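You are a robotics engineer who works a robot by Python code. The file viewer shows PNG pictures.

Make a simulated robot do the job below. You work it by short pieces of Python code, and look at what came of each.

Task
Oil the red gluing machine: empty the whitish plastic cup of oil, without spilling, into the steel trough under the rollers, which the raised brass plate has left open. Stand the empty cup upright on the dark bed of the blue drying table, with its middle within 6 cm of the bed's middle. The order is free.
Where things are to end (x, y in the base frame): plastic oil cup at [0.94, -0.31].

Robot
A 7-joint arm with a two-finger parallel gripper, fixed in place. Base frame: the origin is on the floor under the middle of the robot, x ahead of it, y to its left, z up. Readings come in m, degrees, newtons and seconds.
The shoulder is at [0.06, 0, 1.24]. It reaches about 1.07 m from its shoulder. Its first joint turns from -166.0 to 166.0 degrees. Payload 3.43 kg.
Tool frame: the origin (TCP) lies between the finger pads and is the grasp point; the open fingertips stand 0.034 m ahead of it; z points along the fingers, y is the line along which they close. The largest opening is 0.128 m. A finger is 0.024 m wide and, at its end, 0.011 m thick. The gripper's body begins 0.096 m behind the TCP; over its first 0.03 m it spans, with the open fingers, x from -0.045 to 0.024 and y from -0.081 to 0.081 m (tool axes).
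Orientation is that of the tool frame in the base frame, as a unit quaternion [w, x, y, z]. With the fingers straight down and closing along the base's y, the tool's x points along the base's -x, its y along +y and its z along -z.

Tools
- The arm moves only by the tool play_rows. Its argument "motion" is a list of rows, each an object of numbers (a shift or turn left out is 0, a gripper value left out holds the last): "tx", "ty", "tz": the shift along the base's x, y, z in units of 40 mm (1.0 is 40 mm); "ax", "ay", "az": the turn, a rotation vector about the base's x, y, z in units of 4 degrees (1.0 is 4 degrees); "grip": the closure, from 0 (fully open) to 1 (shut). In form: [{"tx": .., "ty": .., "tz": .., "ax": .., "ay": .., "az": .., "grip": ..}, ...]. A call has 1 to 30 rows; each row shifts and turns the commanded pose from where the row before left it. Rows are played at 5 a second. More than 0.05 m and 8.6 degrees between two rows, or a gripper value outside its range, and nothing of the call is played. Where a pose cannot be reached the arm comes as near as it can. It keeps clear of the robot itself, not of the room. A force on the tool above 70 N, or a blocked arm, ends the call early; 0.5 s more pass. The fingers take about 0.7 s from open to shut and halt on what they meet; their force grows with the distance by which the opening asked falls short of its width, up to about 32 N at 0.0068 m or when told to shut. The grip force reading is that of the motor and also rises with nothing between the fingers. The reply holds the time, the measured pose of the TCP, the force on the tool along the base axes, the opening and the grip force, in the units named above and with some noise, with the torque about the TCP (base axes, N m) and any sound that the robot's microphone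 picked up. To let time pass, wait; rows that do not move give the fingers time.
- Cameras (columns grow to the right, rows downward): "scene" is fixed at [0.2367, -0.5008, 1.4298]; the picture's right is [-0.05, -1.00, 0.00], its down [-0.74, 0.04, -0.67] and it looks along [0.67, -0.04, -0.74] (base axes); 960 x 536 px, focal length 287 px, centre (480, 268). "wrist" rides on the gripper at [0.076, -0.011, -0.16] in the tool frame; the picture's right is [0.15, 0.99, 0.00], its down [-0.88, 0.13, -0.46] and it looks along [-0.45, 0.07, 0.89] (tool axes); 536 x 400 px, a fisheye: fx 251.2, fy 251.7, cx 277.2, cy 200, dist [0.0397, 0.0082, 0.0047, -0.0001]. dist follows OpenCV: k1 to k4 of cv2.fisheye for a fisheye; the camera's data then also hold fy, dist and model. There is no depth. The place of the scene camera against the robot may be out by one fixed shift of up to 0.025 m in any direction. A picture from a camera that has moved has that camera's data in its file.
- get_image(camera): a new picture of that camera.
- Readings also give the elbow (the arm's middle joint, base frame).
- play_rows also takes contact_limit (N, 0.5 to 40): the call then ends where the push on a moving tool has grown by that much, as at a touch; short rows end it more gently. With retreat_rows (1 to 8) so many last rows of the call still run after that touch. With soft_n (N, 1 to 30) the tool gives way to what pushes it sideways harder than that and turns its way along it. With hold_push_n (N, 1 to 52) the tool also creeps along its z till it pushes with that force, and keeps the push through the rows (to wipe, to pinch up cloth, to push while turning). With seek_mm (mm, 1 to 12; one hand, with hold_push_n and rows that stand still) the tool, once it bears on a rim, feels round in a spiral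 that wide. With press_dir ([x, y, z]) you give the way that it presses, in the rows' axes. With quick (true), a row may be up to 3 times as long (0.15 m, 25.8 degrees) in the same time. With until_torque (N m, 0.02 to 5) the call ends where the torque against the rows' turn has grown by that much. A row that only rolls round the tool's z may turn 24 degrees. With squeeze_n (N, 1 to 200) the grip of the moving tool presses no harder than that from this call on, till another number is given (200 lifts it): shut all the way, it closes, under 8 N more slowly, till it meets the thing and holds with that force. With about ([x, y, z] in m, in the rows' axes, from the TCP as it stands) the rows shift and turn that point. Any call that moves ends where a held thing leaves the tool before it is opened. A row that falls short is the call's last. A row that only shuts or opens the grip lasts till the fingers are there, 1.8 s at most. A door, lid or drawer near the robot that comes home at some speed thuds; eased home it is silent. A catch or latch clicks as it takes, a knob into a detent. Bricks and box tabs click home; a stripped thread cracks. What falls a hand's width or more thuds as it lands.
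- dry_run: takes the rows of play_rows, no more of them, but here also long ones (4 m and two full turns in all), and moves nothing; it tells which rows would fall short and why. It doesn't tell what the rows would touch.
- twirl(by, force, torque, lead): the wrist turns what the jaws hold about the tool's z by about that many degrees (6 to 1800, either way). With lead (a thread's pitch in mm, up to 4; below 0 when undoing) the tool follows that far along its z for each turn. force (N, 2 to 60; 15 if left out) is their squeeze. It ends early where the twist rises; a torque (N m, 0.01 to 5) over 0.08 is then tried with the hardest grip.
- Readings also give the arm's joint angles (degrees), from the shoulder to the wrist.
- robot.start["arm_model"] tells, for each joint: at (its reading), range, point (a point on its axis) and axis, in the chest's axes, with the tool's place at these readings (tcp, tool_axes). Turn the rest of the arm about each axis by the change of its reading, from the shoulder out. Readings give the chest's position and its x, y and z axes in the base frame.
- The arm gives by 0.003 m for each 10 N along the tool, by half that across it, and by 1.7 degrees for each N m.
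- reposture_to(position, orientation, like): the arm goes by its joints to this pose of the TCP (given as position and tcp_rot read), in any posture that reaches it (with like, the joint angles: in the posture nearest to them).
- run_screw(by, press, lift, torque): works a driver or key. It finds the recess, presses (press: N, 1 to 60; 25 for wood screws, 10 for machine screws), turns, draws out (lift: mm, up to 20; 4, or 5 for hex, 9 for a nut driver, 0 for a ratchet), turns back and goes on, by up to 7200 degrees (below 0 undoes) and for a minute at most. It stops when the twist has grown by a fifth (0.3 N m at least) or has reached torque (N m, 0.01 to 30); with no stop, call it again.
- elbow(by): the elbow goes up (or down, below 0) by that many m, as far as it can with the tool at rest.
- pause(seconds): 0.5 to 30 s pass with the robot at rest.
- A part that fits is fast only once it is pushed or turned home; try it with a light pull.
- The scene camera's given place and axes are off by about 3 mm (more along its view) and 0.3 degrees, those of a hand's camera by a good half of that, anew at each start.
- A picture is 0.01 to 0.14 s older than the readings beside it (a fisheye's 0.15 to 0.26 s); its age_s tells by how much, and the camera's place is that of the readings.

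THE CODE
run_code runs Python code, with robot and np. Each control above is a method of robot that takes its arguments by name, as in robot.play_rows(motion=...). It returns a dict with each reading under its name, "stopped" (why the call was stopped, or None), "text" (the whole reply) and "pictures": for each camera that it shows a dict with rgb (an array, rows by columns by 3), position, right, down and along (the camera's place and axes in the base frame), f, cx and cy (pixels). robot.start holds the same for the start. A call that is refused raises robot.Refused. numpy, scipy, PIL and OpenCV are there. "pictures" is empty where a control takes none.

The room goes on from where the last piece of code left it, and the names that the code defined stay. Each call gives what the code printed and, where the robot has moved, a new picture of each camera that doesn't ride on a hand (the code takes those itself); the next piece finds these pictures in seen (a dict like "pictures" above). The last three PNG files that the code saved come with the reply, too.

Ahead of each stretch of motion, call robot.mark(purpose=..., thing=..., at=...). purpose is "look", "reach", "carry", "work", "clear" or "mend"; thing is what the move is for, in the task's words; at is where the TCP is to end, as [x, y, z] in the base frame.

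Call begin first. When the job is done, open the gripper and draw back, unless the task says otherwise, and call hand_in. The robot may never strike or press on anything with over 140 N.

Request:
begin()

```text
The code runs in /workdir/runs/start0.
t: 0.0
position: [0.4954, -0.0936, 1.2355]
tcp_rot: [0.0, 0.0, 1.0, 0.0]
contact_force: [-0.2, -0.6, 0.5]
ft_torque: [-0.02, 0.02, -0.03]
finger_gap: 0.128
grip_force: 0.1
joint angles: [-44.9, 108.3, 67.2, 115.2, -116.7, -101.5, -76.8]
elbow: [0.3759, 0.2605, 1.3905]
chest position: [0.0604, 0.0003, 1.2403]
chest axes: [[1.0, 0.0002, 0.0001], [-0.0002, 1.0, 0.0], [-0.0001, 0.0, 1.0]]
at 0 s; pictures: scene
```

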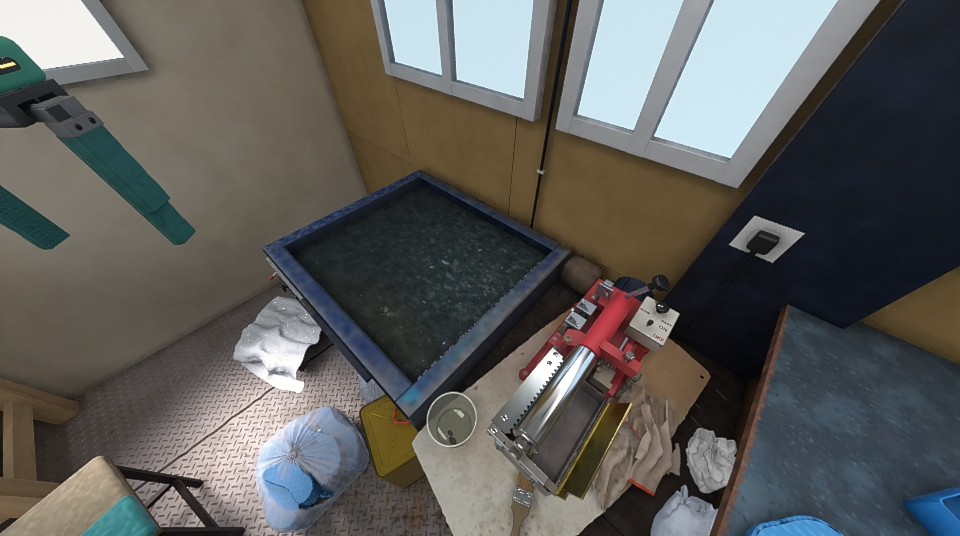

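```python
from PIL import Image
import cv2, json
print(robot.start.keys())
print(robot.start['arm_model'])
s=robot.get_image(camera='scene')['pictures']['scene']
w=robot.get_image(camera='wrist')['pictures']['wrist']
for p in (s,w):
    print({k:v for k,v in p.items() if k!='rgb'})
def crop(p,box,sc,name):
    im=Image.fromarray(p['rgb'] if isinstance(p,dict) else p).crop(box)
    im=im.resize((im.width*sc,im.height*sc),Image.BICUBIC); im.save(name)
crop(s,(400,260,720,536),4,'a.png')
crop(w,(0,0,536,400),2,'b.png')
S0=s;W0=w
```

```text
dict_keys(['stopped', 'text', 't', 'position', 'tcp_rot', 'contact_force', 'ft_torque', 'finger_gap', 'grip_force', 'joint angles', 'elbow', 'chest position', 'chest axes', 'pictures', 'arm_model'])
{'at': [-44.87, 108.25, 67.21, 115.23, -116.67, -101.47, -76.81], 'range': [[-164.0, 164.0], [-84.0, 124.0], [-147.0, 147.0], [2.0, 147.0], [-164.0, 164.0], [-115.0, 115.0], [-172.0, 172.0]], 'point': [[0.0001, 0.0, 0.1002], [0.0001, 0.0, 0.0002], [0.0878, 0.0873, 0.041], [0.3155, 0.2612, 0.1512], [0.3775, 0.1553, 0.1936], [0.4362, -0.0947, 0.2458], [0.4362, -0.0947, 0.1758]], 'axis': [[-0.0001, 0.0, -1.0], [0.7055, -0.7087, -0.0001], [0.673, 0.67, 0.3132], [0.4779, -0.0708, -0.8756], [0.2238, -0.954, 0.1993], [-0.9736, -0.2285, -0.0004], [0.0005, -0.0003, -1.0]], 'slides': [False, False, False, False, False, False, False], 'tcp': [0.4363, -0.0948, -0.0052], 'tool_axes': [[-1.0, -0.0002, -0.0005], [-0.0002, 1.0, -0.0003], [0.0005, -0.0003, -1.0]]}
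{'position': array([ 0.2367, -0.5008,  1.4298]), 'right': array([-0.0526, -0.9986,  0.    ]), 'down': array([-0.7422,  0.0391, -0.669 ]), 'along': array([ 0.6681, -0.0352, -0.7432]), 'f': 287.4, 'cx': 480.0, 'cy': 268.0, 'age_s': 0.099}
{'position': array([ 0.4206, -0.1062,  1.3948]), 'right': array([-1.473e-01,  9.891e-01, -5.000e-04]), 'down': array([0.88  , 0.1313, 0.4565]), 'along': array([ 0.4516,  0.0668, -0.8897]), 'f': 251.2, 'cx': 277.2, 'cy': 200.0, 'fy': 251.7, 'dist': array([ 0.0397,  0.0082,  0.0047, -0.0001]), 'model': 'fisheye', 'age_s': 0.191}
at 0 s; pictures: a.png, b.png
```

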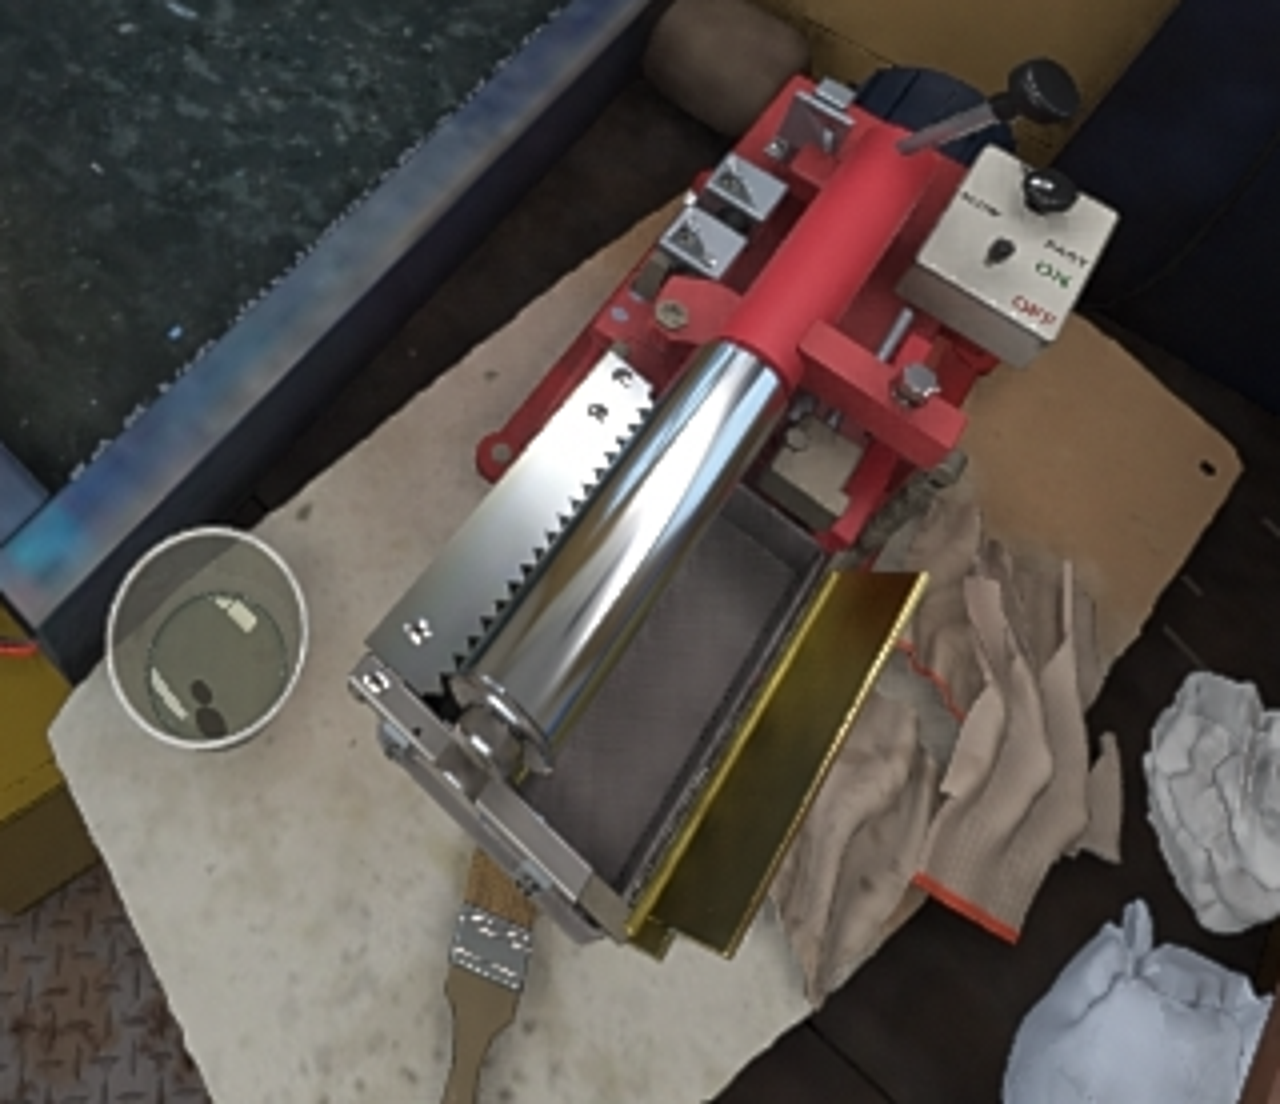

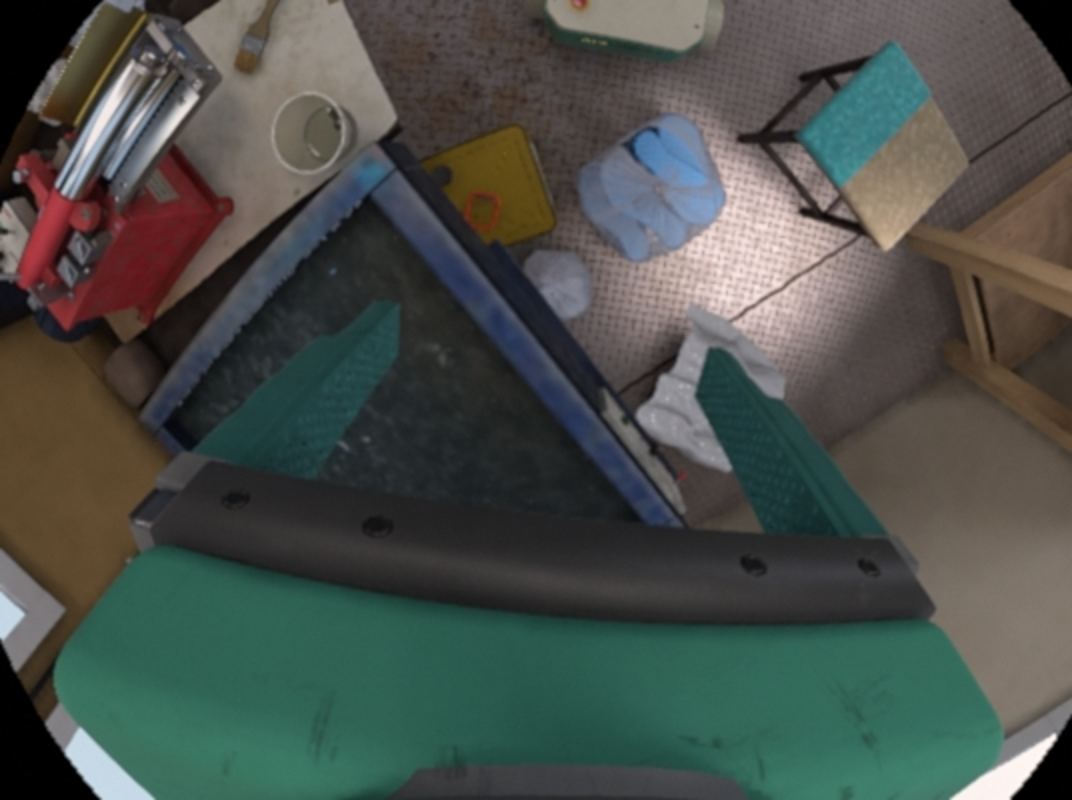

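```python
from PIL import ImageDraw
def avg(cam,n=8):
    ps=[robot.get_image(camera=cam)['pictures'][cam] for i in range(n)]
    p=dict(ps[0]); p['rgb']=np.mean([q['rgb'].astype(float) for q in ps],0).round().astype(np.uint8)
    for k in ('position','right','down','along'):
        p[k]=np.mean([q[k] for q in ps],0)
    return p
S0=avg('scene');W0=avg('wrist')
def ray(p,uv):
    u,v=uv
    if p.get('model')=='fisheye':
        x=(u-p['cx'])/p['f'];y=(v-p['cy'])/p['fy']
        rd=np.hypot(x,y); th=rd;k=p['dist']
        for i in range(20):
            th=rd/(1+k[0]*th**2+k[1]*th**4+k[2]*th**6+k[3]*th**8)
        d=np.array([x/max(rd,1e-9)*np.sin(th),y/max(rd,1e-9)*np.sin(th),np.cos(th)])
    else:
        d=np.array([(u-p['cx'])/p['f'],(v-p['cy'])/p['f'],1])
    d=d[0]*p['right']+d[1]*p['down']+d[2]*p['along']
    return np.array(p['position']),d/np.linalg.norm(d)
def proj(p,X):
    X=np.atleast_2d(X)-p['position']
    x=X@p['right'];y=X@p['down'];z=X@p['along']
    if p.get('model')=='fisheye':
        r=np.hypot(x,y);th=np.arctan2(r,z);k=p['dist']
        rd=th*(1+k[0]*th**2+k[1]*th**4+k[2]*th**6+k[3]*th**8)
        return np.c_[p['cx']+p['f']*rd*x/r,p['cy']+p['fy']*rd*y/r]
    return np.c_[p['cx']+p['f']*x/z,p['cy']+p['f']*y/z]
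def tri(*obs):
    A=np.zeros((3,3));b=np.zeros(3);R=[]
    for p,uv in obs:
        o,d=ray(p,uv);M=np.eye(3)-np.outer(d,d);A+=M;b+=M@o;R.append((o,M))
    X=np.linalg.solve(A,b)
    return X,[round(np.linalg.norm(M@(X-o)),4) for o,M in R]
def onz(p,uv,z):
    o,d=ray(p,uv);return o+d*(z-o[2])/d[2]
def gcrop(p,box,sc,name,step=10,pts=None,gamma=1.0):
    a=p['rgb']
    if gamma!=1: a=(255*(a/255.)**gamma).astype(np.uint8)
    im=Image.fromarray(a).crop(box)
    im=im.resize((im.width*sc,im.height*sc),Image.BICUBIC)
    d=ImageDraw.Draw(im)
    for u in range(-(-box[0]//step)*step,box[2],step):
        x=(u-box[0]+.5)*sc; d.line([(x,0),(x,8)],fill='yellow'); d.text((x+2,8),str(u),fill='yellow')
        for v in range(-(-box[1]//step)*step,box[3],step):
            y=(v-box[1]+.5)*sc; d.point([(x,y),(x+1,y),(x,y+1),(x+1,y+1)],fill='cyan')
    for v in range(-(-box[1]//step)*step,box[3],step):
        y=(v-box[1]+.5)*sc; d.line([(0,y),(8,y)],fill='yellow'); d.text((10,y-4),str(v),fill='yellow')
    if pts is not None:
        for P,c in pts:
            for u,v in proj(p,P):
                x=(u-box[0]+.5)*sc;y=(v-box[1]+.5)*sc; d.ellipse([x-1.5,y-1.5,x+1.5,y+1.5],fill=c)
    im.save(name)
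np.set_printoptions(precision=4,suppress=True)
gcrop(W0,(0,0,130,130),9,'a.png')
gcrop(W0,(110,10,220,120),10,'b.png')
gcrop(S0,(390,370,500,480),10,'c.png')
```

```text
at 0 s; pictures: a.png, b.png, c.png
```

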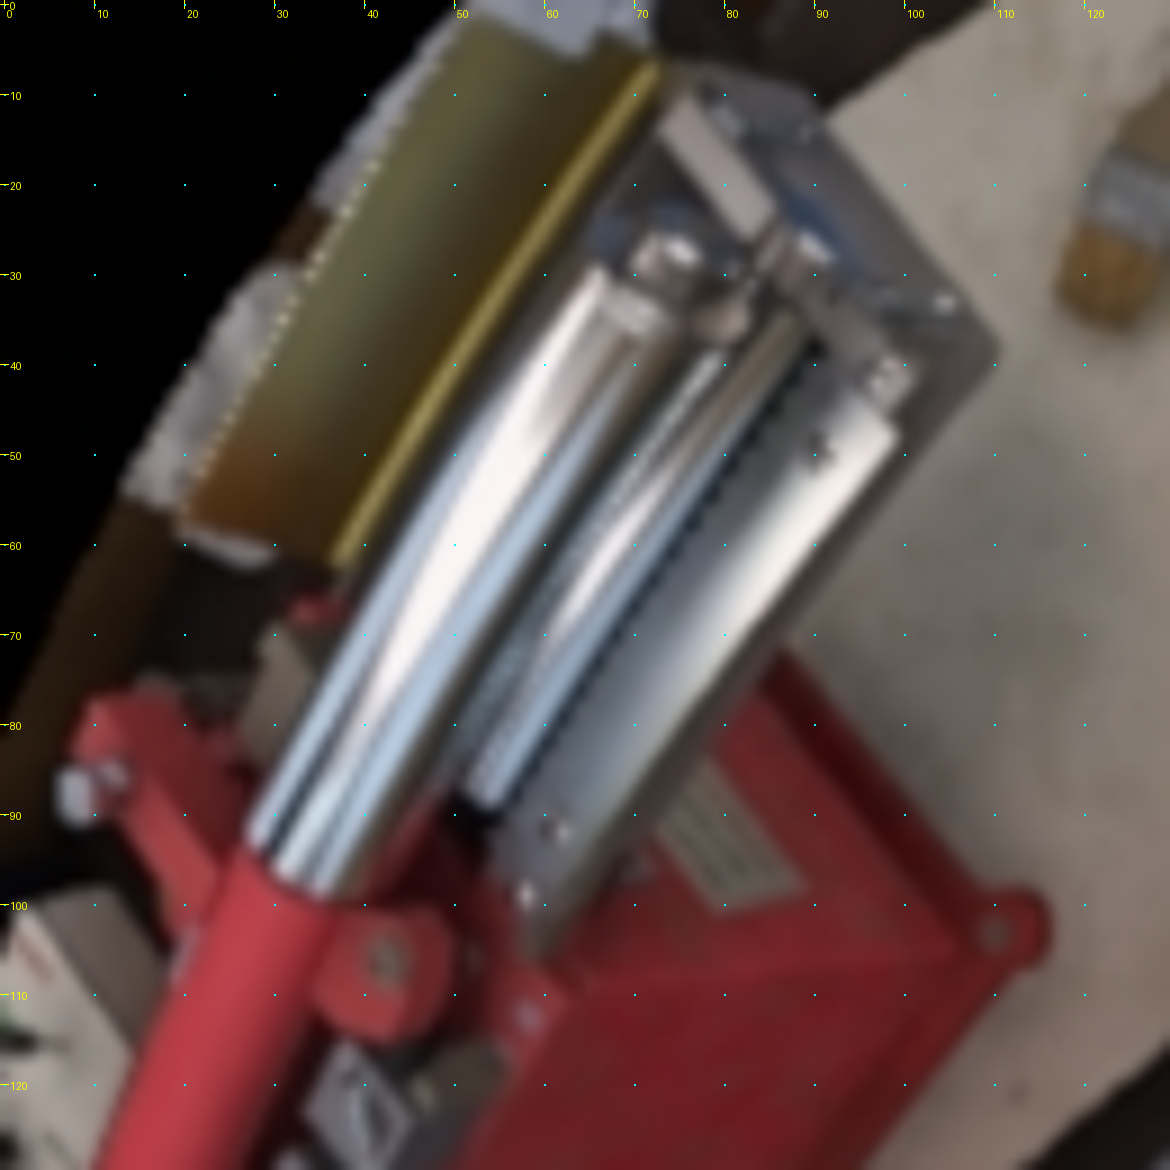

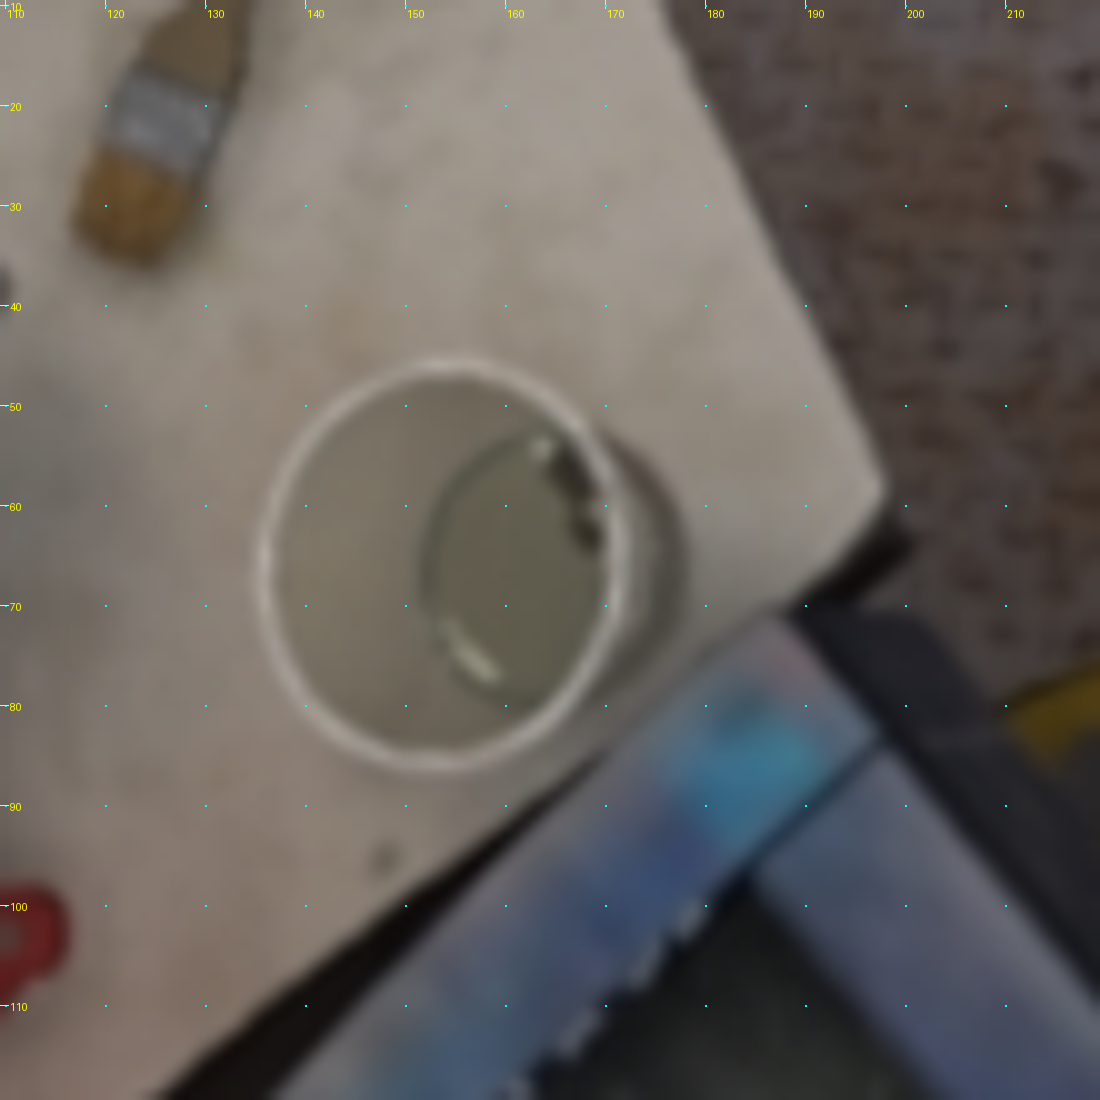

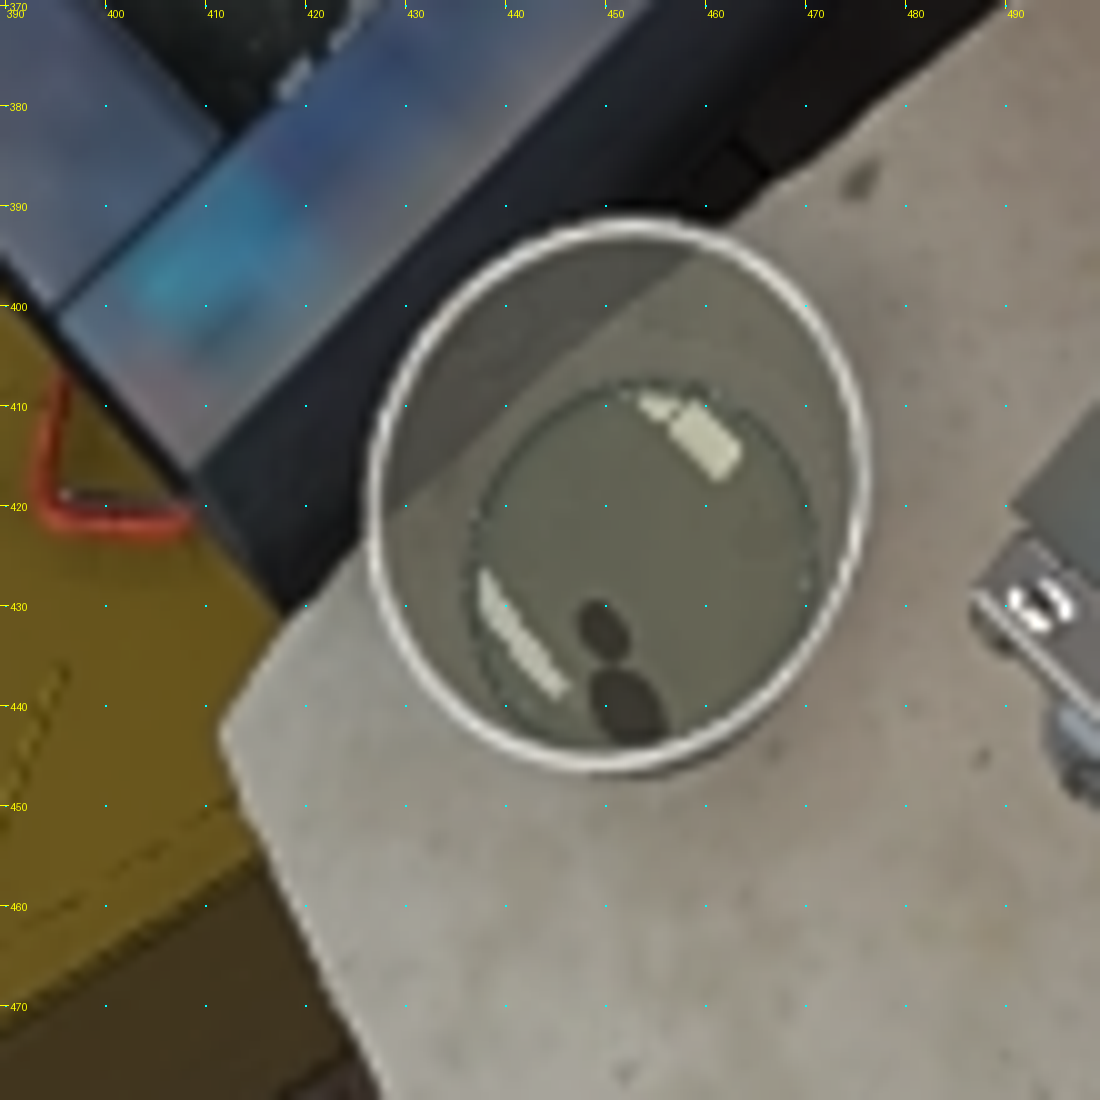

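```python
gcrop(S0,(480,330,660,530),6,'a.png',gamma=0.8)
gcrop(S0,(0,70,220,270),5,'b.png')
gcrop(S0,(250,160,590,440),4,'c.png',step=20,gamma=0.7)
```

```text
at 0 s; pictures: a.png, b.png, c.png
```

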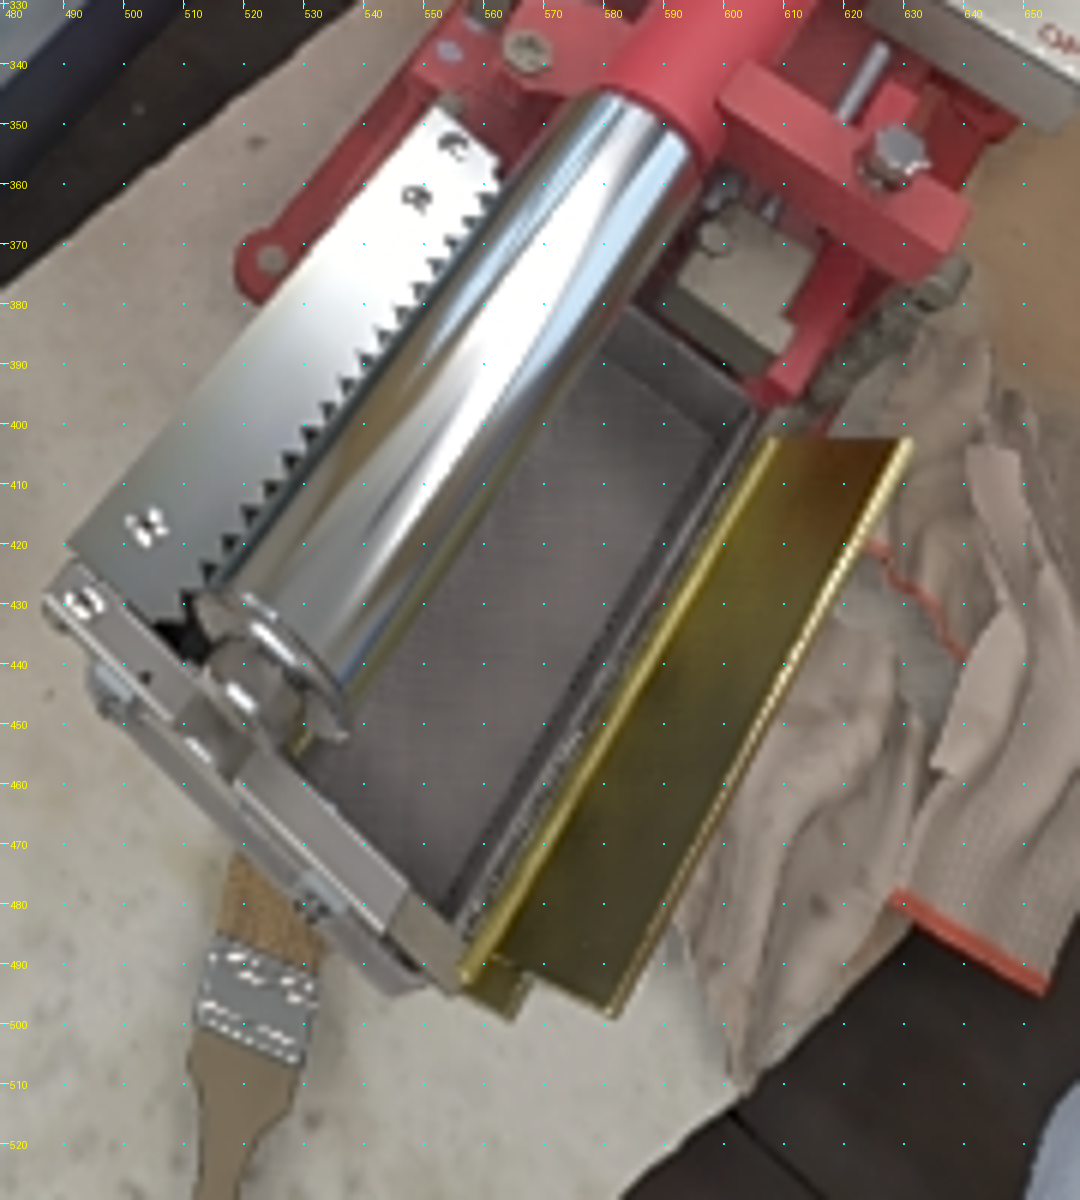

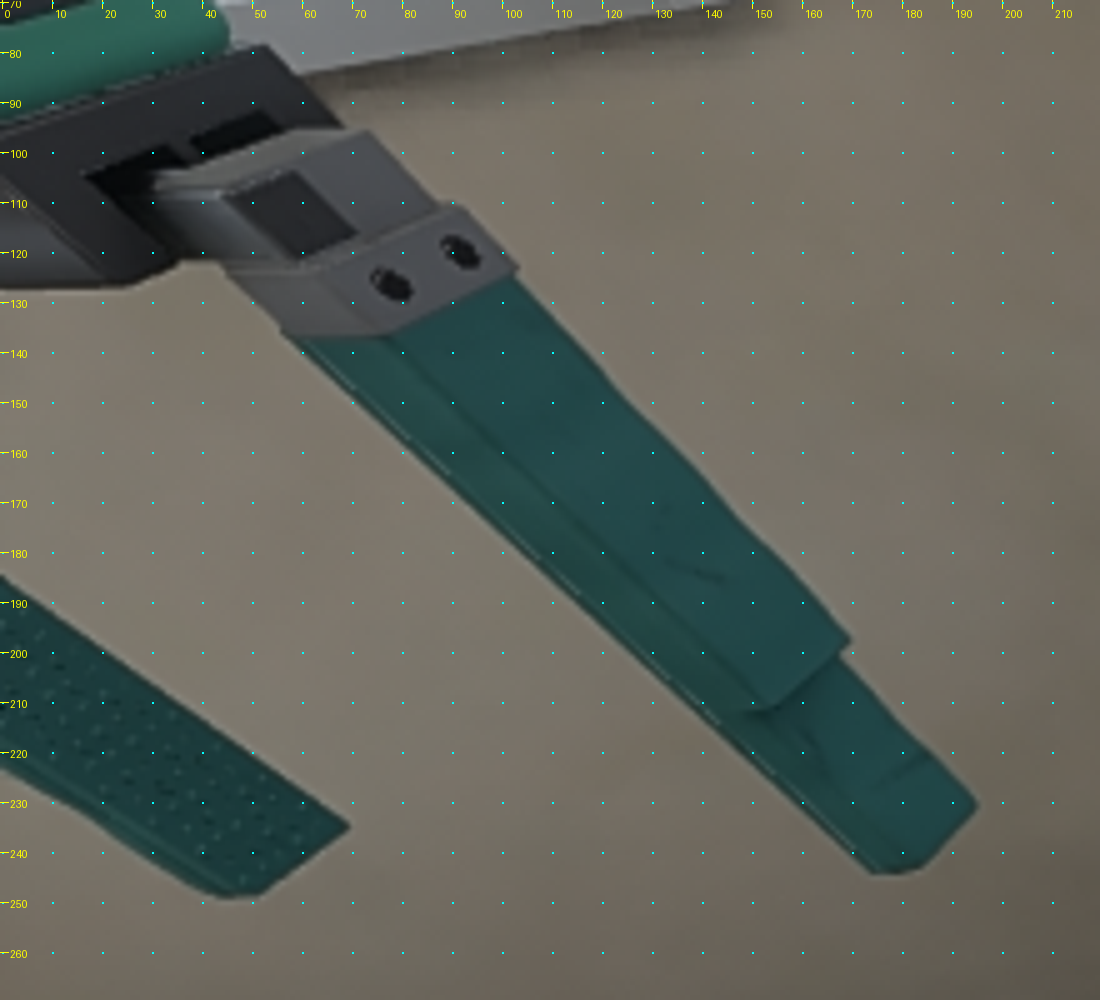

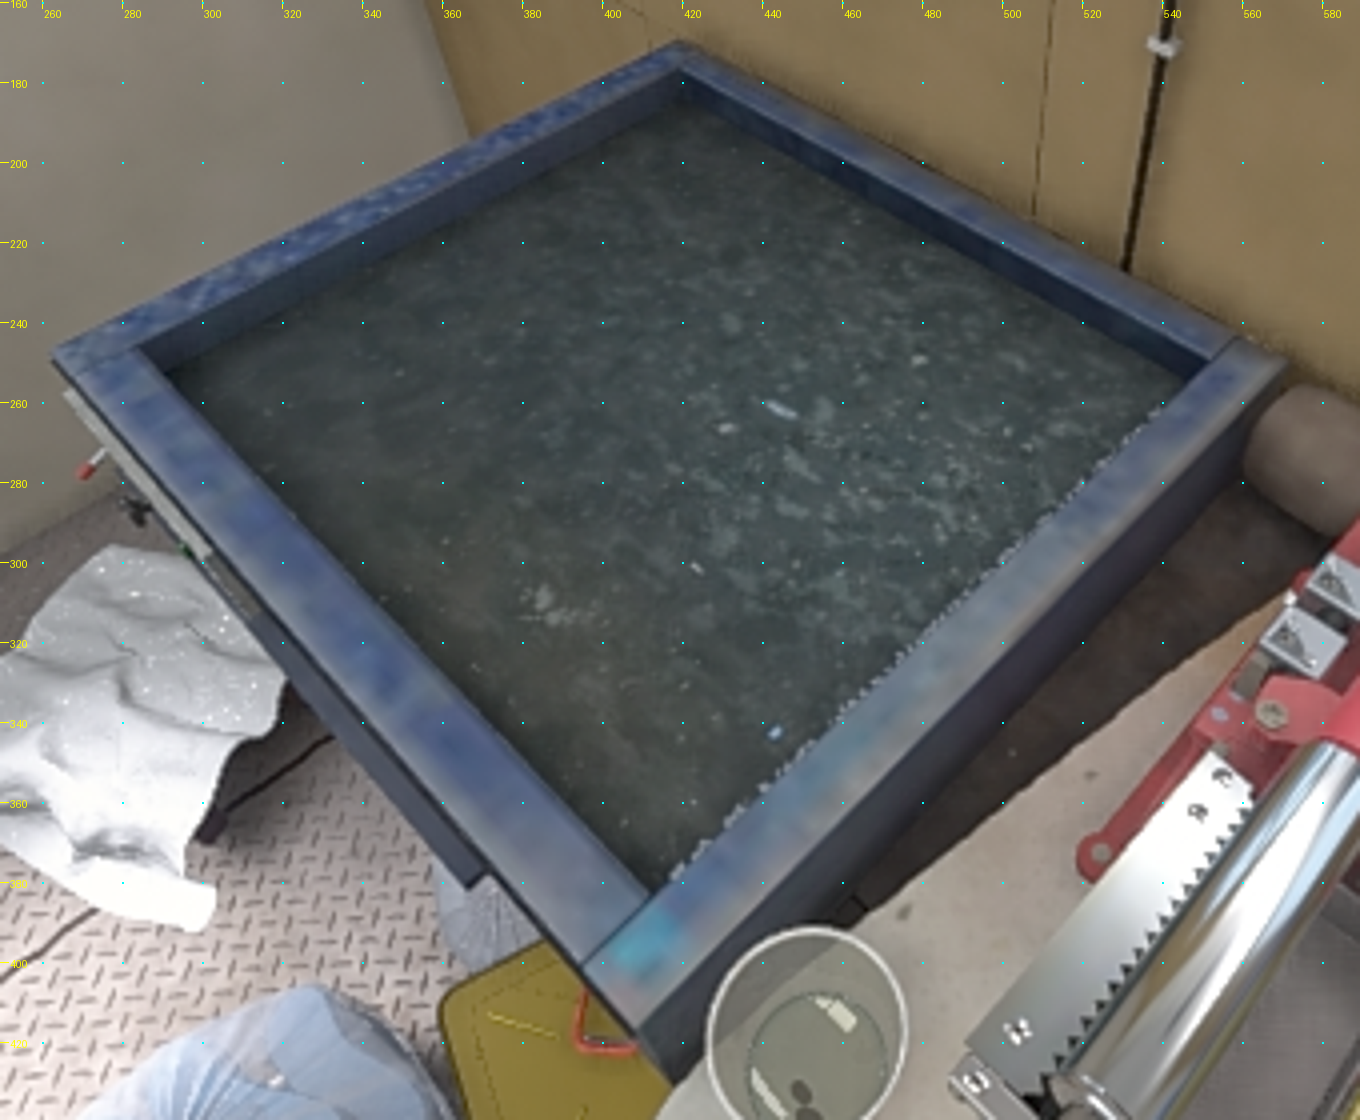

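```python
rs=[robot.get_image(camera='scene') for i in range(10)]
print(rs[0].keys())
T=np.array(robot.start['position'])
print(W0['position'])
T=W0['position']-np.array([-0.076,-0.011,0.16]);print(T)
tips=np.array([[.012,-.075,-.034],[-.012,-.075,-.034],[-.012,-.064,-.034],[.012,.064,-.034],[-.012,.064,-.034],[-.012,.075,-.034]])+T
print(proj(S0,tips)); print(proj(W0,tips))
M={'foot':((524.5,372.5),(110,103)),
'tcorner':((411.3,443),(198,58.5)),
'spot':((475.3,387.5),(148,95.3)),
'spot2':((522,353),(112.7,120.7)),
'dcorner':((408.5,417),(187.5,70.5)),
'dinner':((412,383),(184.5,96.5)),
'dseam':((394.8,401),(197.8,83.5)),
'screwA':((503.7,417),(90.5,49.3)),
'screwB':((549,362.5),(61,91.7)),
'screwC':((493.3,430),(98,41.3)),
'bolt':((567.3,337.8),(42.5,106.3)),
'dot':((554.3,337.8),(58,112.5)),
'hingeF':((608,402.5),(37,62)),
'hingeN':((556.5,493),(72,6.5)),
'plateF':((631,402.5),(19,57.5)),
'ferrule':((521.5,497),(126,21.7)),
'cup':((451.3,419),(153.5,66)),
'bluedot':((443,342.5),(166,135.5)),
'streak':((444.5,261.5),(171.5,223)),
'dcornerR':((571,250),(69,209)),
'bolt2':((629,354.5),(8,88)),
}
for k,(a,b) in M.items(): print(k,*tri((S0,a),(W0,b)))
gcrop(W0,(60,120,260,260),6,'a.png',gamma=0.7)
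gcrop(W0,(280,140,480,290),6,'b.png',gamma=0.7)
```

```text
dict_keys(['stopped', 'text', 'taken', 'pictures'])
[ 0.4206 -0.1062  1.3948]
[ 0.4966 -0.0952  1.2348]
[[189.0291 237.8615]
 [175.7564 252.1627]
 [165.6425 252.5255]
 [ 65.8142 242.0799]
 [ 46.1503 256.8122]
 [ 35.7238 257.1862]]
[[188.8106 177.2979]
 [189.088  150.5956]
 [201.7569 152.0141]
 [346.4808 198.5582]
 [353.6791 173.5392]
 [365.4096 175.5508]]
foot [ 0.532  -0.6337  0.6665] [np.float64(0.0066), np.float64(0.0066)]
tcorner [ 0.3877 -0.3441  0.6474] [np.float64(0.005), np.float64(0.005)]
spot [ 0.506  -0.5002  0.6492] [np.float64(0.0063), np.float64(0.0063)]
spot2 [ 0.5944 -0.6379  0.6501] [np.float64(0.0075), np.float64(0.0075)]
dcorner [ 0.4246 -0.347   0.7213] [np.float64(0.0051), np.float64(0.0051)]
dinner [ 0.4956 -0.3483  0.7302] [np.float64(0.0067), np.float64(0.0067)]
dseam [ 0.4577 -0.3132  0.7296] [np.float64(0.0056), np.float64(0.0056)]
screwA [ 0.3759 -0.5487  0.8642] [np.float64(0.0059), np.float64(0.0059)]
screwB [ 0.4738 -0.6526  0.8623] [np.float64(0.0053), np.float64(0.0053)]
screwC [ 0.3577 -0.5288  0.8609] [np.float64(0.005), np.float64(0.005)]
bolt [ 0.5061 -0.6899  0.8991] [np.float64(0.0068), np.float64(0.0068)]
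dot [ 0.5297 -0.6769  0.8573] [np.float64(0.0065), np.float64(0.0065)]
hingeF [ 0.3925 -0.748   0.8566] [np.float64(0.0059), np.float64(0.0059)]
hingeN [ 0.2652 -0.6211  0.8552] [np.float64(0.0051), np.float64(0.0051)]
plateF [ 0.3777 -0.7684  0.9008] [np.float64(0.0061), np.float64(0.0061)]
ferrule [ 0.2752 -0.5895  0.6509] [np.float64(0.0041), np.float64(0.0041)]
cup [ 0.4147 -0.4445  0.7268] [np.float64(0.0042), np.float64(0.0042)]
bluedot [ 0.6178 -0.4157  0.694 ] [np.float64(0.0059), np.float64(0.0059)]
streak [ 0.9301 -0.4106  0.6904] [np.float64(0.0067), np.float64(0.0067)]
dcornerR [ 0.9263 -0.8508  0.7256] [np.float64(0.0082), np.float64(0.0082)]
bolt2 [ 0.4504 -0.7815  0.9335] [np.float64(0.0056), np.float64(0.0056)]
at 0 s; pictures: a.png, b.png
```

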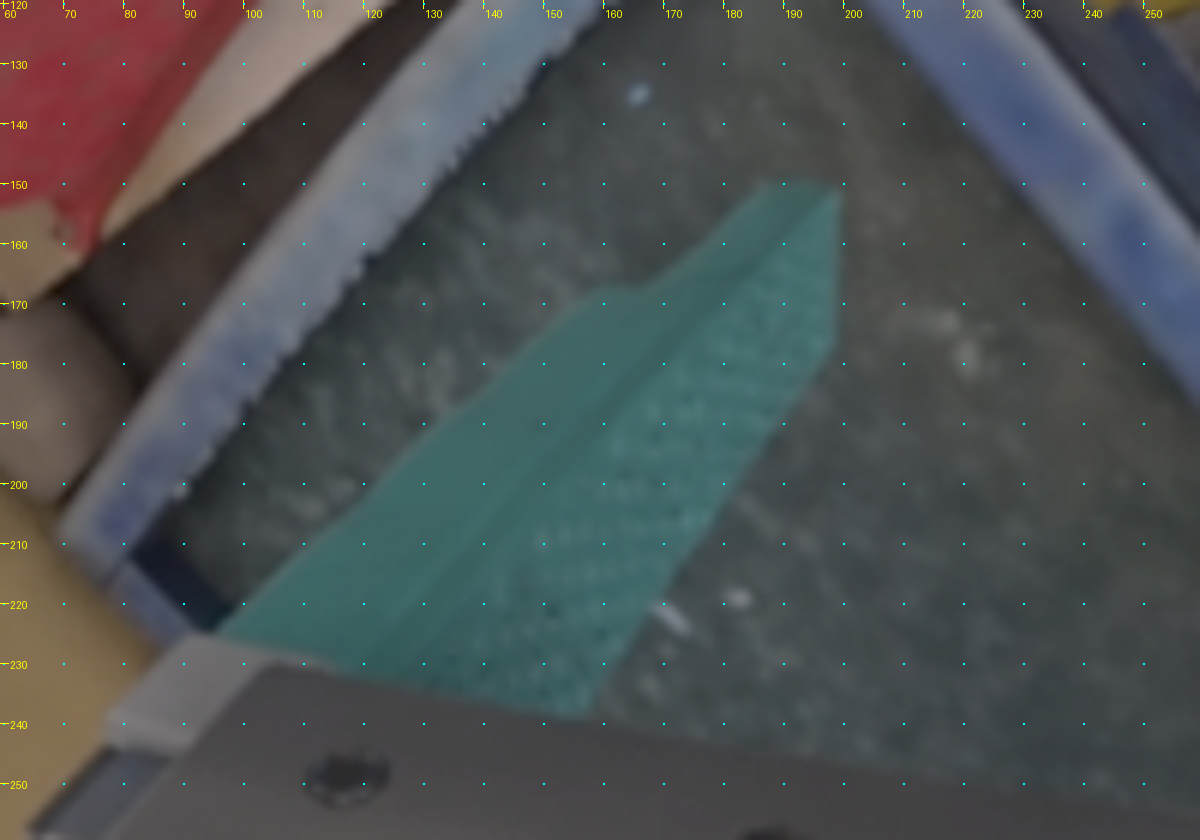

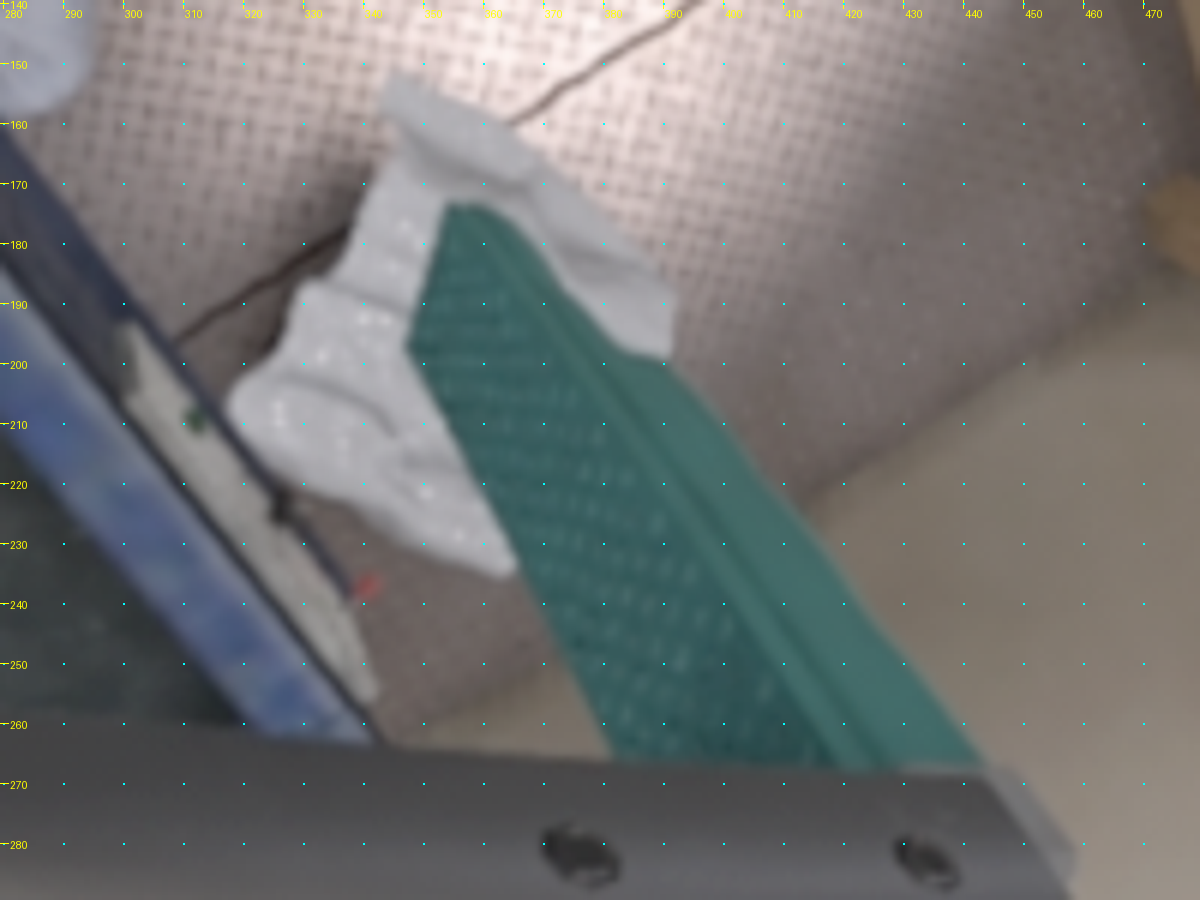

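```python
from scipy.optimize import least_squares
from scipy.spatial.transform import Rotation as Ro
def adj(p,dt,dr):
    q=dict(p);R=Ro.from_rotvec(dr)
    q['position']=np.array(p['position'])+dt
    for k in ('right','down','along'): q[k]=R.apply(np.array(p[k]))
    q['cx']=p['cx']-.5;q['cy']=p['cy']-.5
    return q
T=np.array([0.4962,-0.0945,1.2351])
known_s=[([.012,-.075,-.034],(195,230.5)),([-.012,-.075,-.034],(184,243.5)),([-.012,-.064,-.034],(174,244.3)),([.012,.064,-.034],(69.5,234.7)),([-.012,.064,-.034],(51,248.7)),([-.012,.075,-.034],(41.5,249.2))]
known_w=[([-.012,-.064,-.034],(200,151)),([.012,-.064,-.034],(198.5,177)),([-.012,-.075,-.034],(187,149.5)),([.012,.064,-.034],(347,197.5)),([-.012,.064,-.034],(354,172.7))]
keys=[k for k in M if k not in('cup',)]
def cams(x): return adj(S0,x[:3],x[3:6]),adj(W0,x[6:9],x[9:12])
def res(x):
    s,w=cams(x);r=[]
    r+=list(x[:3]/.015)+list(x[3:6]/np.radians(.25))+list(x[6:9]/.0017)+list(x[9:12]/np.radians(.15))
    g=x[12]; r.append(g/.001)
    for P,uv in known_s: r+=list((proj(s,T+P+[0,np.sign(P[1])*g,0])[0]-uv)/.8)
    for P,uv in known_w: r+=list((proj(w,T+P+[0,np.sign(P[1])*g,0])[0]-uv)/.8)
    for k in keys:
        a,b=M[k];X,_=tri((s,a),(w,b))
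        r+=list((proj(s,X)[0]-a)/.5)+list((proj(w,X)[0]-b)/.5)
    return np.array(r)
o=least_squares(res,np.zeros(13),x_scale=0.01);print(o.x,o.cost,np.sqrt(np.diag(np.linalg.inv(o.jac.T@o.jac))))
print(o.fun[:35])
S,W=cams(o.x)
for k,(a,b) in M.items(): print(k,*tri((S,a),(W,b)))
```

```text
[-0.0041  0.0102 -0.0074  0.0022  0.0006  0.0011 -0.0001  0.0011  0.0009
 -0.0003  0.0001 -0.0007  0.0012] 10.89713348632151 [0.0024 0.0031 0.0023 0.0026 0.0026 0.0023 0.0007 0.0006 0.0013 0.0023
 0.0022 0.002  0.0005]
[-0.2751  0.6778 -0.4964  0.5151  0.1447  0.2607 -0.0512  0.6628  0.544
 -0.1126  0.0219 -0.2596  1.2332  1.6078 -0.5928 -0.8782  0.7084 -1.0603
  0.164   1.356  -0.4345  0.0761  0.1461 -1.1043 -0.0099 -0.4109 -0.274
  0.5466  0.6952  0.0898 -0.1391 -0.1391  0.0498  0.0944 -0.1659]
foot [ 0.5267 -0.6229  0.6728] [np.float64(0.0003), np.float64(0.0003)]
tcorner [ 0.3842 -0.3379  0.6522] [np.float64(0.0003), np.float64(0.0003)]
spot [ 0.5012 -0.4917  0.6549] [np.float64(0.0003), np.float64(0.0003)]
spot2 [ 0.5885 -0.6272  0.6559] [np.float64(0.001), np.float64(0.001)]
dcorner [ 0.4208 -0.3409  0.7255] [np.float64(0.0004), np.float64(0.0004)]
dinner [ 0.4911 -0.3421  0.7338] [np.float64(0.001), np.float64(0.001)]
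dseam [ 0.4536 -0.3074  0.733 ] [np.float64(0.0001), np.float64(0.0001)]
screwA [ 0.3725 -0.5392  0.8695] [np.float64(0.0004), np.float64(0.0004)]
screwB [ 0.469  -0.6412  0.8671] [np.float64(0.0008), np.float64(0.0008)]
screwC [ 0.3545 -0.5197  0.8664] [np.float64(0.0004), np.float64(0.0004)]
bolt [ 0.5011 -0.6781  0.9029] [np.float64(0.0006), np.float64(0.0006)]
dot [ 0.5244 -0.6653  0.8615] [np.float64(0.0002), np.float64(0.0002)]
hingeF [ 0.389  -0.7341  0.8627] [np.float64(0.0), np.float64(0.0)]
hingeN [ 0.2638 -0.6093  0.8627] [np.float64(0.0001), np.float64(0.0001)]
plateF [ 0.3745 -0.7539  0.9064] [np.float64(0.0002), np.float64(0.0002)]
ferrule [ 0.2735 -0.5787  0.6601] [np.float64(0.001), np.float64(0.001)]
cup [ 0.4109 -0.4369  0.7323] [np.float64(0.0013), np.float64(0.0013)]
bluedot [ 0.6121 -0.4084  0.6982] [np.float64(0.0004), np.float64(0.0004)]
streak [ 0.9212 -0.4029  0.6944] [np.float64(0.0004), np.float64(0.0004)]
dcornerR [ 0.9176 -0.838   0.7289] [np.float64(0.001), np.float64(0.001)]
bolt2 [ 0.4461 -0.7675  0.9375] [np.float64(0.0005), np.float64(0.0005)]
at 0 s; pictures: none, as the robot has not moved
```

```python
from scipy.ndimage import map_coordinates
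def ridge(p,c,r,n=48,sign=1,wd=4,angs=None):
    g=p['rgb'].astype(float).mean(2);out=[]
    for t in (np.linspace(0,2*np.pi,n,endpoint=False) if angs is None else angs):
        e=np.array([r[0]*np.cos(t),r[1]*np.sin(t)]);L=np.linalg.norm(e);e/=L
        ss=np.arange(L-wd,L+wd,.05);P=np.array(c)+ss[:,None]*e
        v=sign*map_coordinates(g,[P[:,1],P[:,0]],order=3);out.append(P[v.argmax()])
    return np.array(out)
rS=ridge(S,(451.3,419),(24.5,27),wd=2.5);rW=ridge(W,(153.5,66),(17.7,20),wd=2)
def fitcirc(obs,x0):
    def f(x):
        return np.concatenate([[np.linalg.norm(onz(p,uv,x[2])[:2]-x[:2])-x[3] for uv in P] for p,P in obs])
    o=least_squares(f,x0,loss='soft_l1',f_scale=.0007);return o.x,np.std(o.fun)
print('rim',fitcirc([(S,rS),(W,rW)],[.41,-.437,.73,.05]))
oS=[(437,424),(440,415.5),(446,409.5),(454,407.3),(462,409.5),(468,416),(470.8,425),(437,433),(441,441)]
oW=[(152,66),(153,60),(157,55),(161,53),(153.5,73),(160,79.5)]
print('oil',fitcirc([(S,oS),(W,oW)],[.41,-.437,.68,.04]))
bW=[(177.8,66),(176.5,60),(173,54.5),(176.5,72),(173,77)]
for z in (.655,.66,.665,.67): print(z,[onz(W,u,z)[:2] for u in bW])
A=np.array([.7071,-.7071,0]);B=np.array([-.7071,-.7071,0]);Z=np.array([0,0,1.])
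def ab(X): X=np.array(X);return np.array([X@A,X@B,X[...,2]]).T
def xyz(a,b,z): return a*A+b*B+z*Z
# roller silhouettes
sil=[(S,(516,425)),(S,(575,349)),(S,(545,386.5)),(S,(538,446)),(S,(595,358)),(S,(565,404)),(W,(27,91)),(W,(65.5,29.5)),(W,(45,56.5)),(W,(38,99)),(W,(76,38)),(W,(55,68))]
def f(x):
    r=[]
    for p,uv in sil:
        o,d=ray(p,uv);n=np.cross(d,A);n/=np.linalg.norm(n);r.append(abs((xyz(0,x[0],x[1])-o)@n)-x[2])
    return r
o=least_squares(f,[.16,.9,.02]);print('roller b,z,r',o.x,o.fun)
for k,(a,b) in M.items(): print(k,ab(tri((S,a),(W,b))[0]))
for nm,uv in dict(rimFar=(604.5,397),rimFar2=(584,381),botFar=(598,404),botFar2=(579,389),botNear=(554,478),rimNear=(556,483),rimmid=(580,442),endplate=(547,476),endplate2=(524,454),endout=(543,484),endout2=(518.5,460)).items():
    print(nm,[ab(onz(S,uv,z)) for z in (.80,.82,.84,.86)])
```

```text
rim (array([ 0.4119, -0.4367,  0.7361,  0.0535]), np.float64(0.00034491613741722654))
oil (array([ 0.4114, -0.4365,  0.6656,  0.0408]), np.float64(0.0007358631109100165))
0.655 [array([ 0.4092, -0.3972]), array([ 0.3917, -0.4027]), array([ 0.3758, -0.4151]), array([ 0.4271, -0.3999]), array([ 0.4423, -0.4101])]
0.66 [array([ 0.4093, -0.3952]), array([ 0.3919, -0.4007]), array([ 0.3761, -0.413 ]), array([ 0.427 , -0.3979]), array([ 0.4422, -0.408 ])]
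0.665 [array([ 0.4094, -0.3932]), array([ 0.3921, -0.3987]), array([ 0.3764, -0.411 ]), array([ 0.427 , -0.3959]), array([ 0.4421, -0.406 ])]
0.67 [array([ 0.4095, -0.3913]), array([ 0.3923, -0.3967]), array([ 0.3767, -0.4089]), array([ 0.427, -0.394]), array([ 0.4419, -0.4039])]
roller b,z,r [0.1663 0.907  0.0184] [ 0.0035 -0.0009  0.0026  0.0026  0.001   0.0017 -0.0002 -0.0061  0.0008
 -0.002  -0.0002 -0.003 ]
foot [0.8129 0.068  0.6728]
tcorner [ 0.5106 -0.0328  0.6522]
spot [ 0.7021 -0.0067  0.6549]
spot2 [0.8597 0.0274 0.6559]
dcorner [ 0.5386 -0.0565  0.7255]
dinner [ 0.5892 -0.1054  0.7338]
dseam [ 0.5381 -0.1034  0.733 ]
screwA [0.6447 0.1178 0.8695]
screwB [0.7851 0.1217 0.8671]
screwC [0.6181 0.1168 0.8664]
bolt [0.8338 0.1252 0.9029]
dot [0.8412 0.0997 0.8615]
hingeF [0.7941 0.2441 0.8627]
hingeN [0.6174 0.2443 0.8627]
plateF [0.7978 0.2683 0.9064]
ferrule [0.6026 0.2158 0.6601]
cup [0.5995 0.0184 0.7323]
bluedot [ 0.7215 -0.144   0.6982]
streak [ 0.9363 -0.3665  0.6944]
dcornerR [ 1.2414 -0.0563  0.7289]
bolt2 [0.8581 0.2273 0.9375]
rimFar [array([0.8311, 0.2408, 0.8   ]), array([0.8208, 0.2389, 0.82  ]), array([0.8106, 0.237 , 0.84  ]), array([0.8003, 0.2352, 0.86  ])]
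rimFar2 [array([0.8325, 0.1932, 0.8   ]), array([0.8222, 0.1928, 0.82  ]), array([0.8118, 0.1925, 0.84  ]), array([0.8015, 0.1921, 0.86  ])]
botFar [array([0.8094, 0.2371, 0.8   ]), array([0.7999, 0.2354, 0.82  ]), array([0.7903, 0.2336, 0.84  ]), array([0.7807, 0.2319, 0.86  ])]
botFar2 [array([0.8103, 0.1935, 0.8   ]), array([0.8007, 0.1932, 0.82  ]), array([0.7911, 0.1928, 0.84  ]), array([0.7815, 0.1925, 0.86  ])]
botNear [array([0.6444, 0.2367, 0.8   ]), array([0.6401, 0.235 , 0.82  ]), array([0.6358, 0.2332, 0.84  ]), array([0.6316, 0.2315, 0.86  ])]
rimNear [array([0.6407, 0.2431, 0.8   ]), array([0.6365, 0.2412, 0.82  ]), array([0.6323, 0.2392, 0.84  ]), array([0.6282, 0.2373, 0.86  ])]
rimmid [array([0.7243, 0.2433, 0.8   ]), array([0.7175, 0.2414, 0.82  ]), array([0.7106, 0.2394, 0.84  ]), array([0.7038, 0.2375, 0.86  ])]
endplate [array([0.6386, 0.226 , 0.8   ]), array([0.6345, 0.2246, 0.82  ]), array([0.6304, 0.2232, 0.84  ]), array([0.6263, 0.2218, 0.86  ])]
endplate2 [array([0.6382, 0.1764, 0.8   ]), array([0.6341, 0.1766, 0.82  ]), array([0.63  , 0.1768, 0.84  ]), array([0.626, 0.177, 0.86 ])]
endout [array([0.6244, 0.2271, 0.8   ]), array([0.6207, 0.2257, 0.82  ]), array([0.6171, 0.2243, 0.84  ]), array([0.6135, 0.2228, 0.86  ])]
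endout2 [array([0.624 , 0.1745, 0.8   ]), array([0.6204, 0.1748, 0.82  ]), array([0.6167, 0.175 , 0.84  ]), array([0.6131, 0.1753, 0.86  ])]
at 0 s; pictures: none, as the robot has not moved
```

```python
am=robot.start['arm_model'];CH=np.array([0.06,0,1.24])
Q0=np.array(am['at']);RG=np.array(am['range']);PT=np.array(am['point']);AX=np.array(am['axis']);AX/=np.linalg.norm(AX,axis=1)[:,None]
def fk(q,full=False):
    R=np.eye(3);t=np.zeros(3);pts=[]
    for i in range(7):
        pts.append(R@PT[i]+t+CH)
        Ri=Ro.from_rotvec(AX[i]*np.radians(q[i]-Q0[i])).as_matrix()
        t=t+R@(PT[i]-Ri@PT[i]);R=R@Ri
    p=R@np.array(am['tcp'])+t+CH;Rt=R@np.array(am['tool_axes']).T
    return (p,Rt,np.array(pts)) if full else (p,Rt)
def quat2R(q): return Ro.from_quat([q[1],q[2],q[3],q[0]])
def graspR(az,phi,camup):
    az=np.radians(az);phi=np.radians(phi)
    h=np.array([np.cos(az),np.sin(az),0]);z=np.cos(phi)*h-np.sin(phi)*Z;x=np.sin(phi)*h+np.cos(phi)*Z
    if not camup:x=-x
    return Ro.from_matrix(np.c_[x,np.cross(z,x),z])
def tiltR(paz,th):
    p=np.array([np.cos(np.radians(paz)),np.sin(np.radians(paz)),0]);return Ro.from_rotvec(np.cross(Z,p)*np.radians(th))
def rows_of(poses,p0,R0):
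    rows=[]
    for P in poses:
        p,R=P[0],P[1]
        d=(np.array(p)-p0)/.04;r=np.degrees((R*R0.inv()).as_rotvec())/4
        row=dict(tx=d[0],ty=d[1],tz=d[2],ax=r[0],ay=r[1],az=r[2])
        if len(P)>2 and P[2] is not None: row['grip']=P[2]
        rows.append({k:float(v) for k,v in row.items()});p0=np.array(p);R0=R
    return rows
P0=np.array([0.4962,-0.0945,1.2351]);R0=quat2R([0,0,1,0])
CUP=np.array([0.4119,-0.4367,0.655])
for camup in (False,True):
  for paz,haz,ta in ((-45,-95,.65),(135,-160,.76)):
    ps=[((0.38,-0.27,1.0),Ro.from_rotvec((graspR(-1,30,camup)*R0.inv()).as_rotvec()/2)*R0),((0.30,-0.4367,0.77),graspR(0,30,camup)),(CUP+[0,0,.045],graspR(0,30,camup)),((0.40,-0.40,0.85),graspR(-20,30,camup)),((0.42,-0.45,1.0),graspR(haz/2,30,camup)),(xyz(ta,.21,1.0),graspR(haz,30,camup))]
    ps+=[(xyz(ta,.213,.97),tiltR(paz,th)*graspR(haz,30,camup)) for th in (50,80,100,115)]
    r=robot.dry_run(motion=rows_of(ps,P0,R0));print(camup,paz,r['text'],'\n')
print(r.keys())
```

```text
False -45 would fall short: row 10 (row 10: joint 3, 7 at its end (1 is at the shoulder); short by 0.002 m and 18.0 degrees; another posture of the arm reaches the last pose) 

False 135 every row is in reach 

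True -45 would fall short: row 1, 2, 3, 4, 5, 10 (row 1: joint 4 at its end (1 is at the shoulder); short by 0.09 m and 25.0 degrees; another posture of the arm reaches the last pose) 

True 135 would fall short: row 1, 2, 3, 4, 5, 6, 7 (row 1: joint 4 at its end (1 is at the shoulder); short by 0.09 m and 25.0 degrees; another posture of the arm reaches the last pose) 

dict_keys(['stopped', 'text', 'would fall short', 'pictures'])
at 0 s; pictures: scene
```

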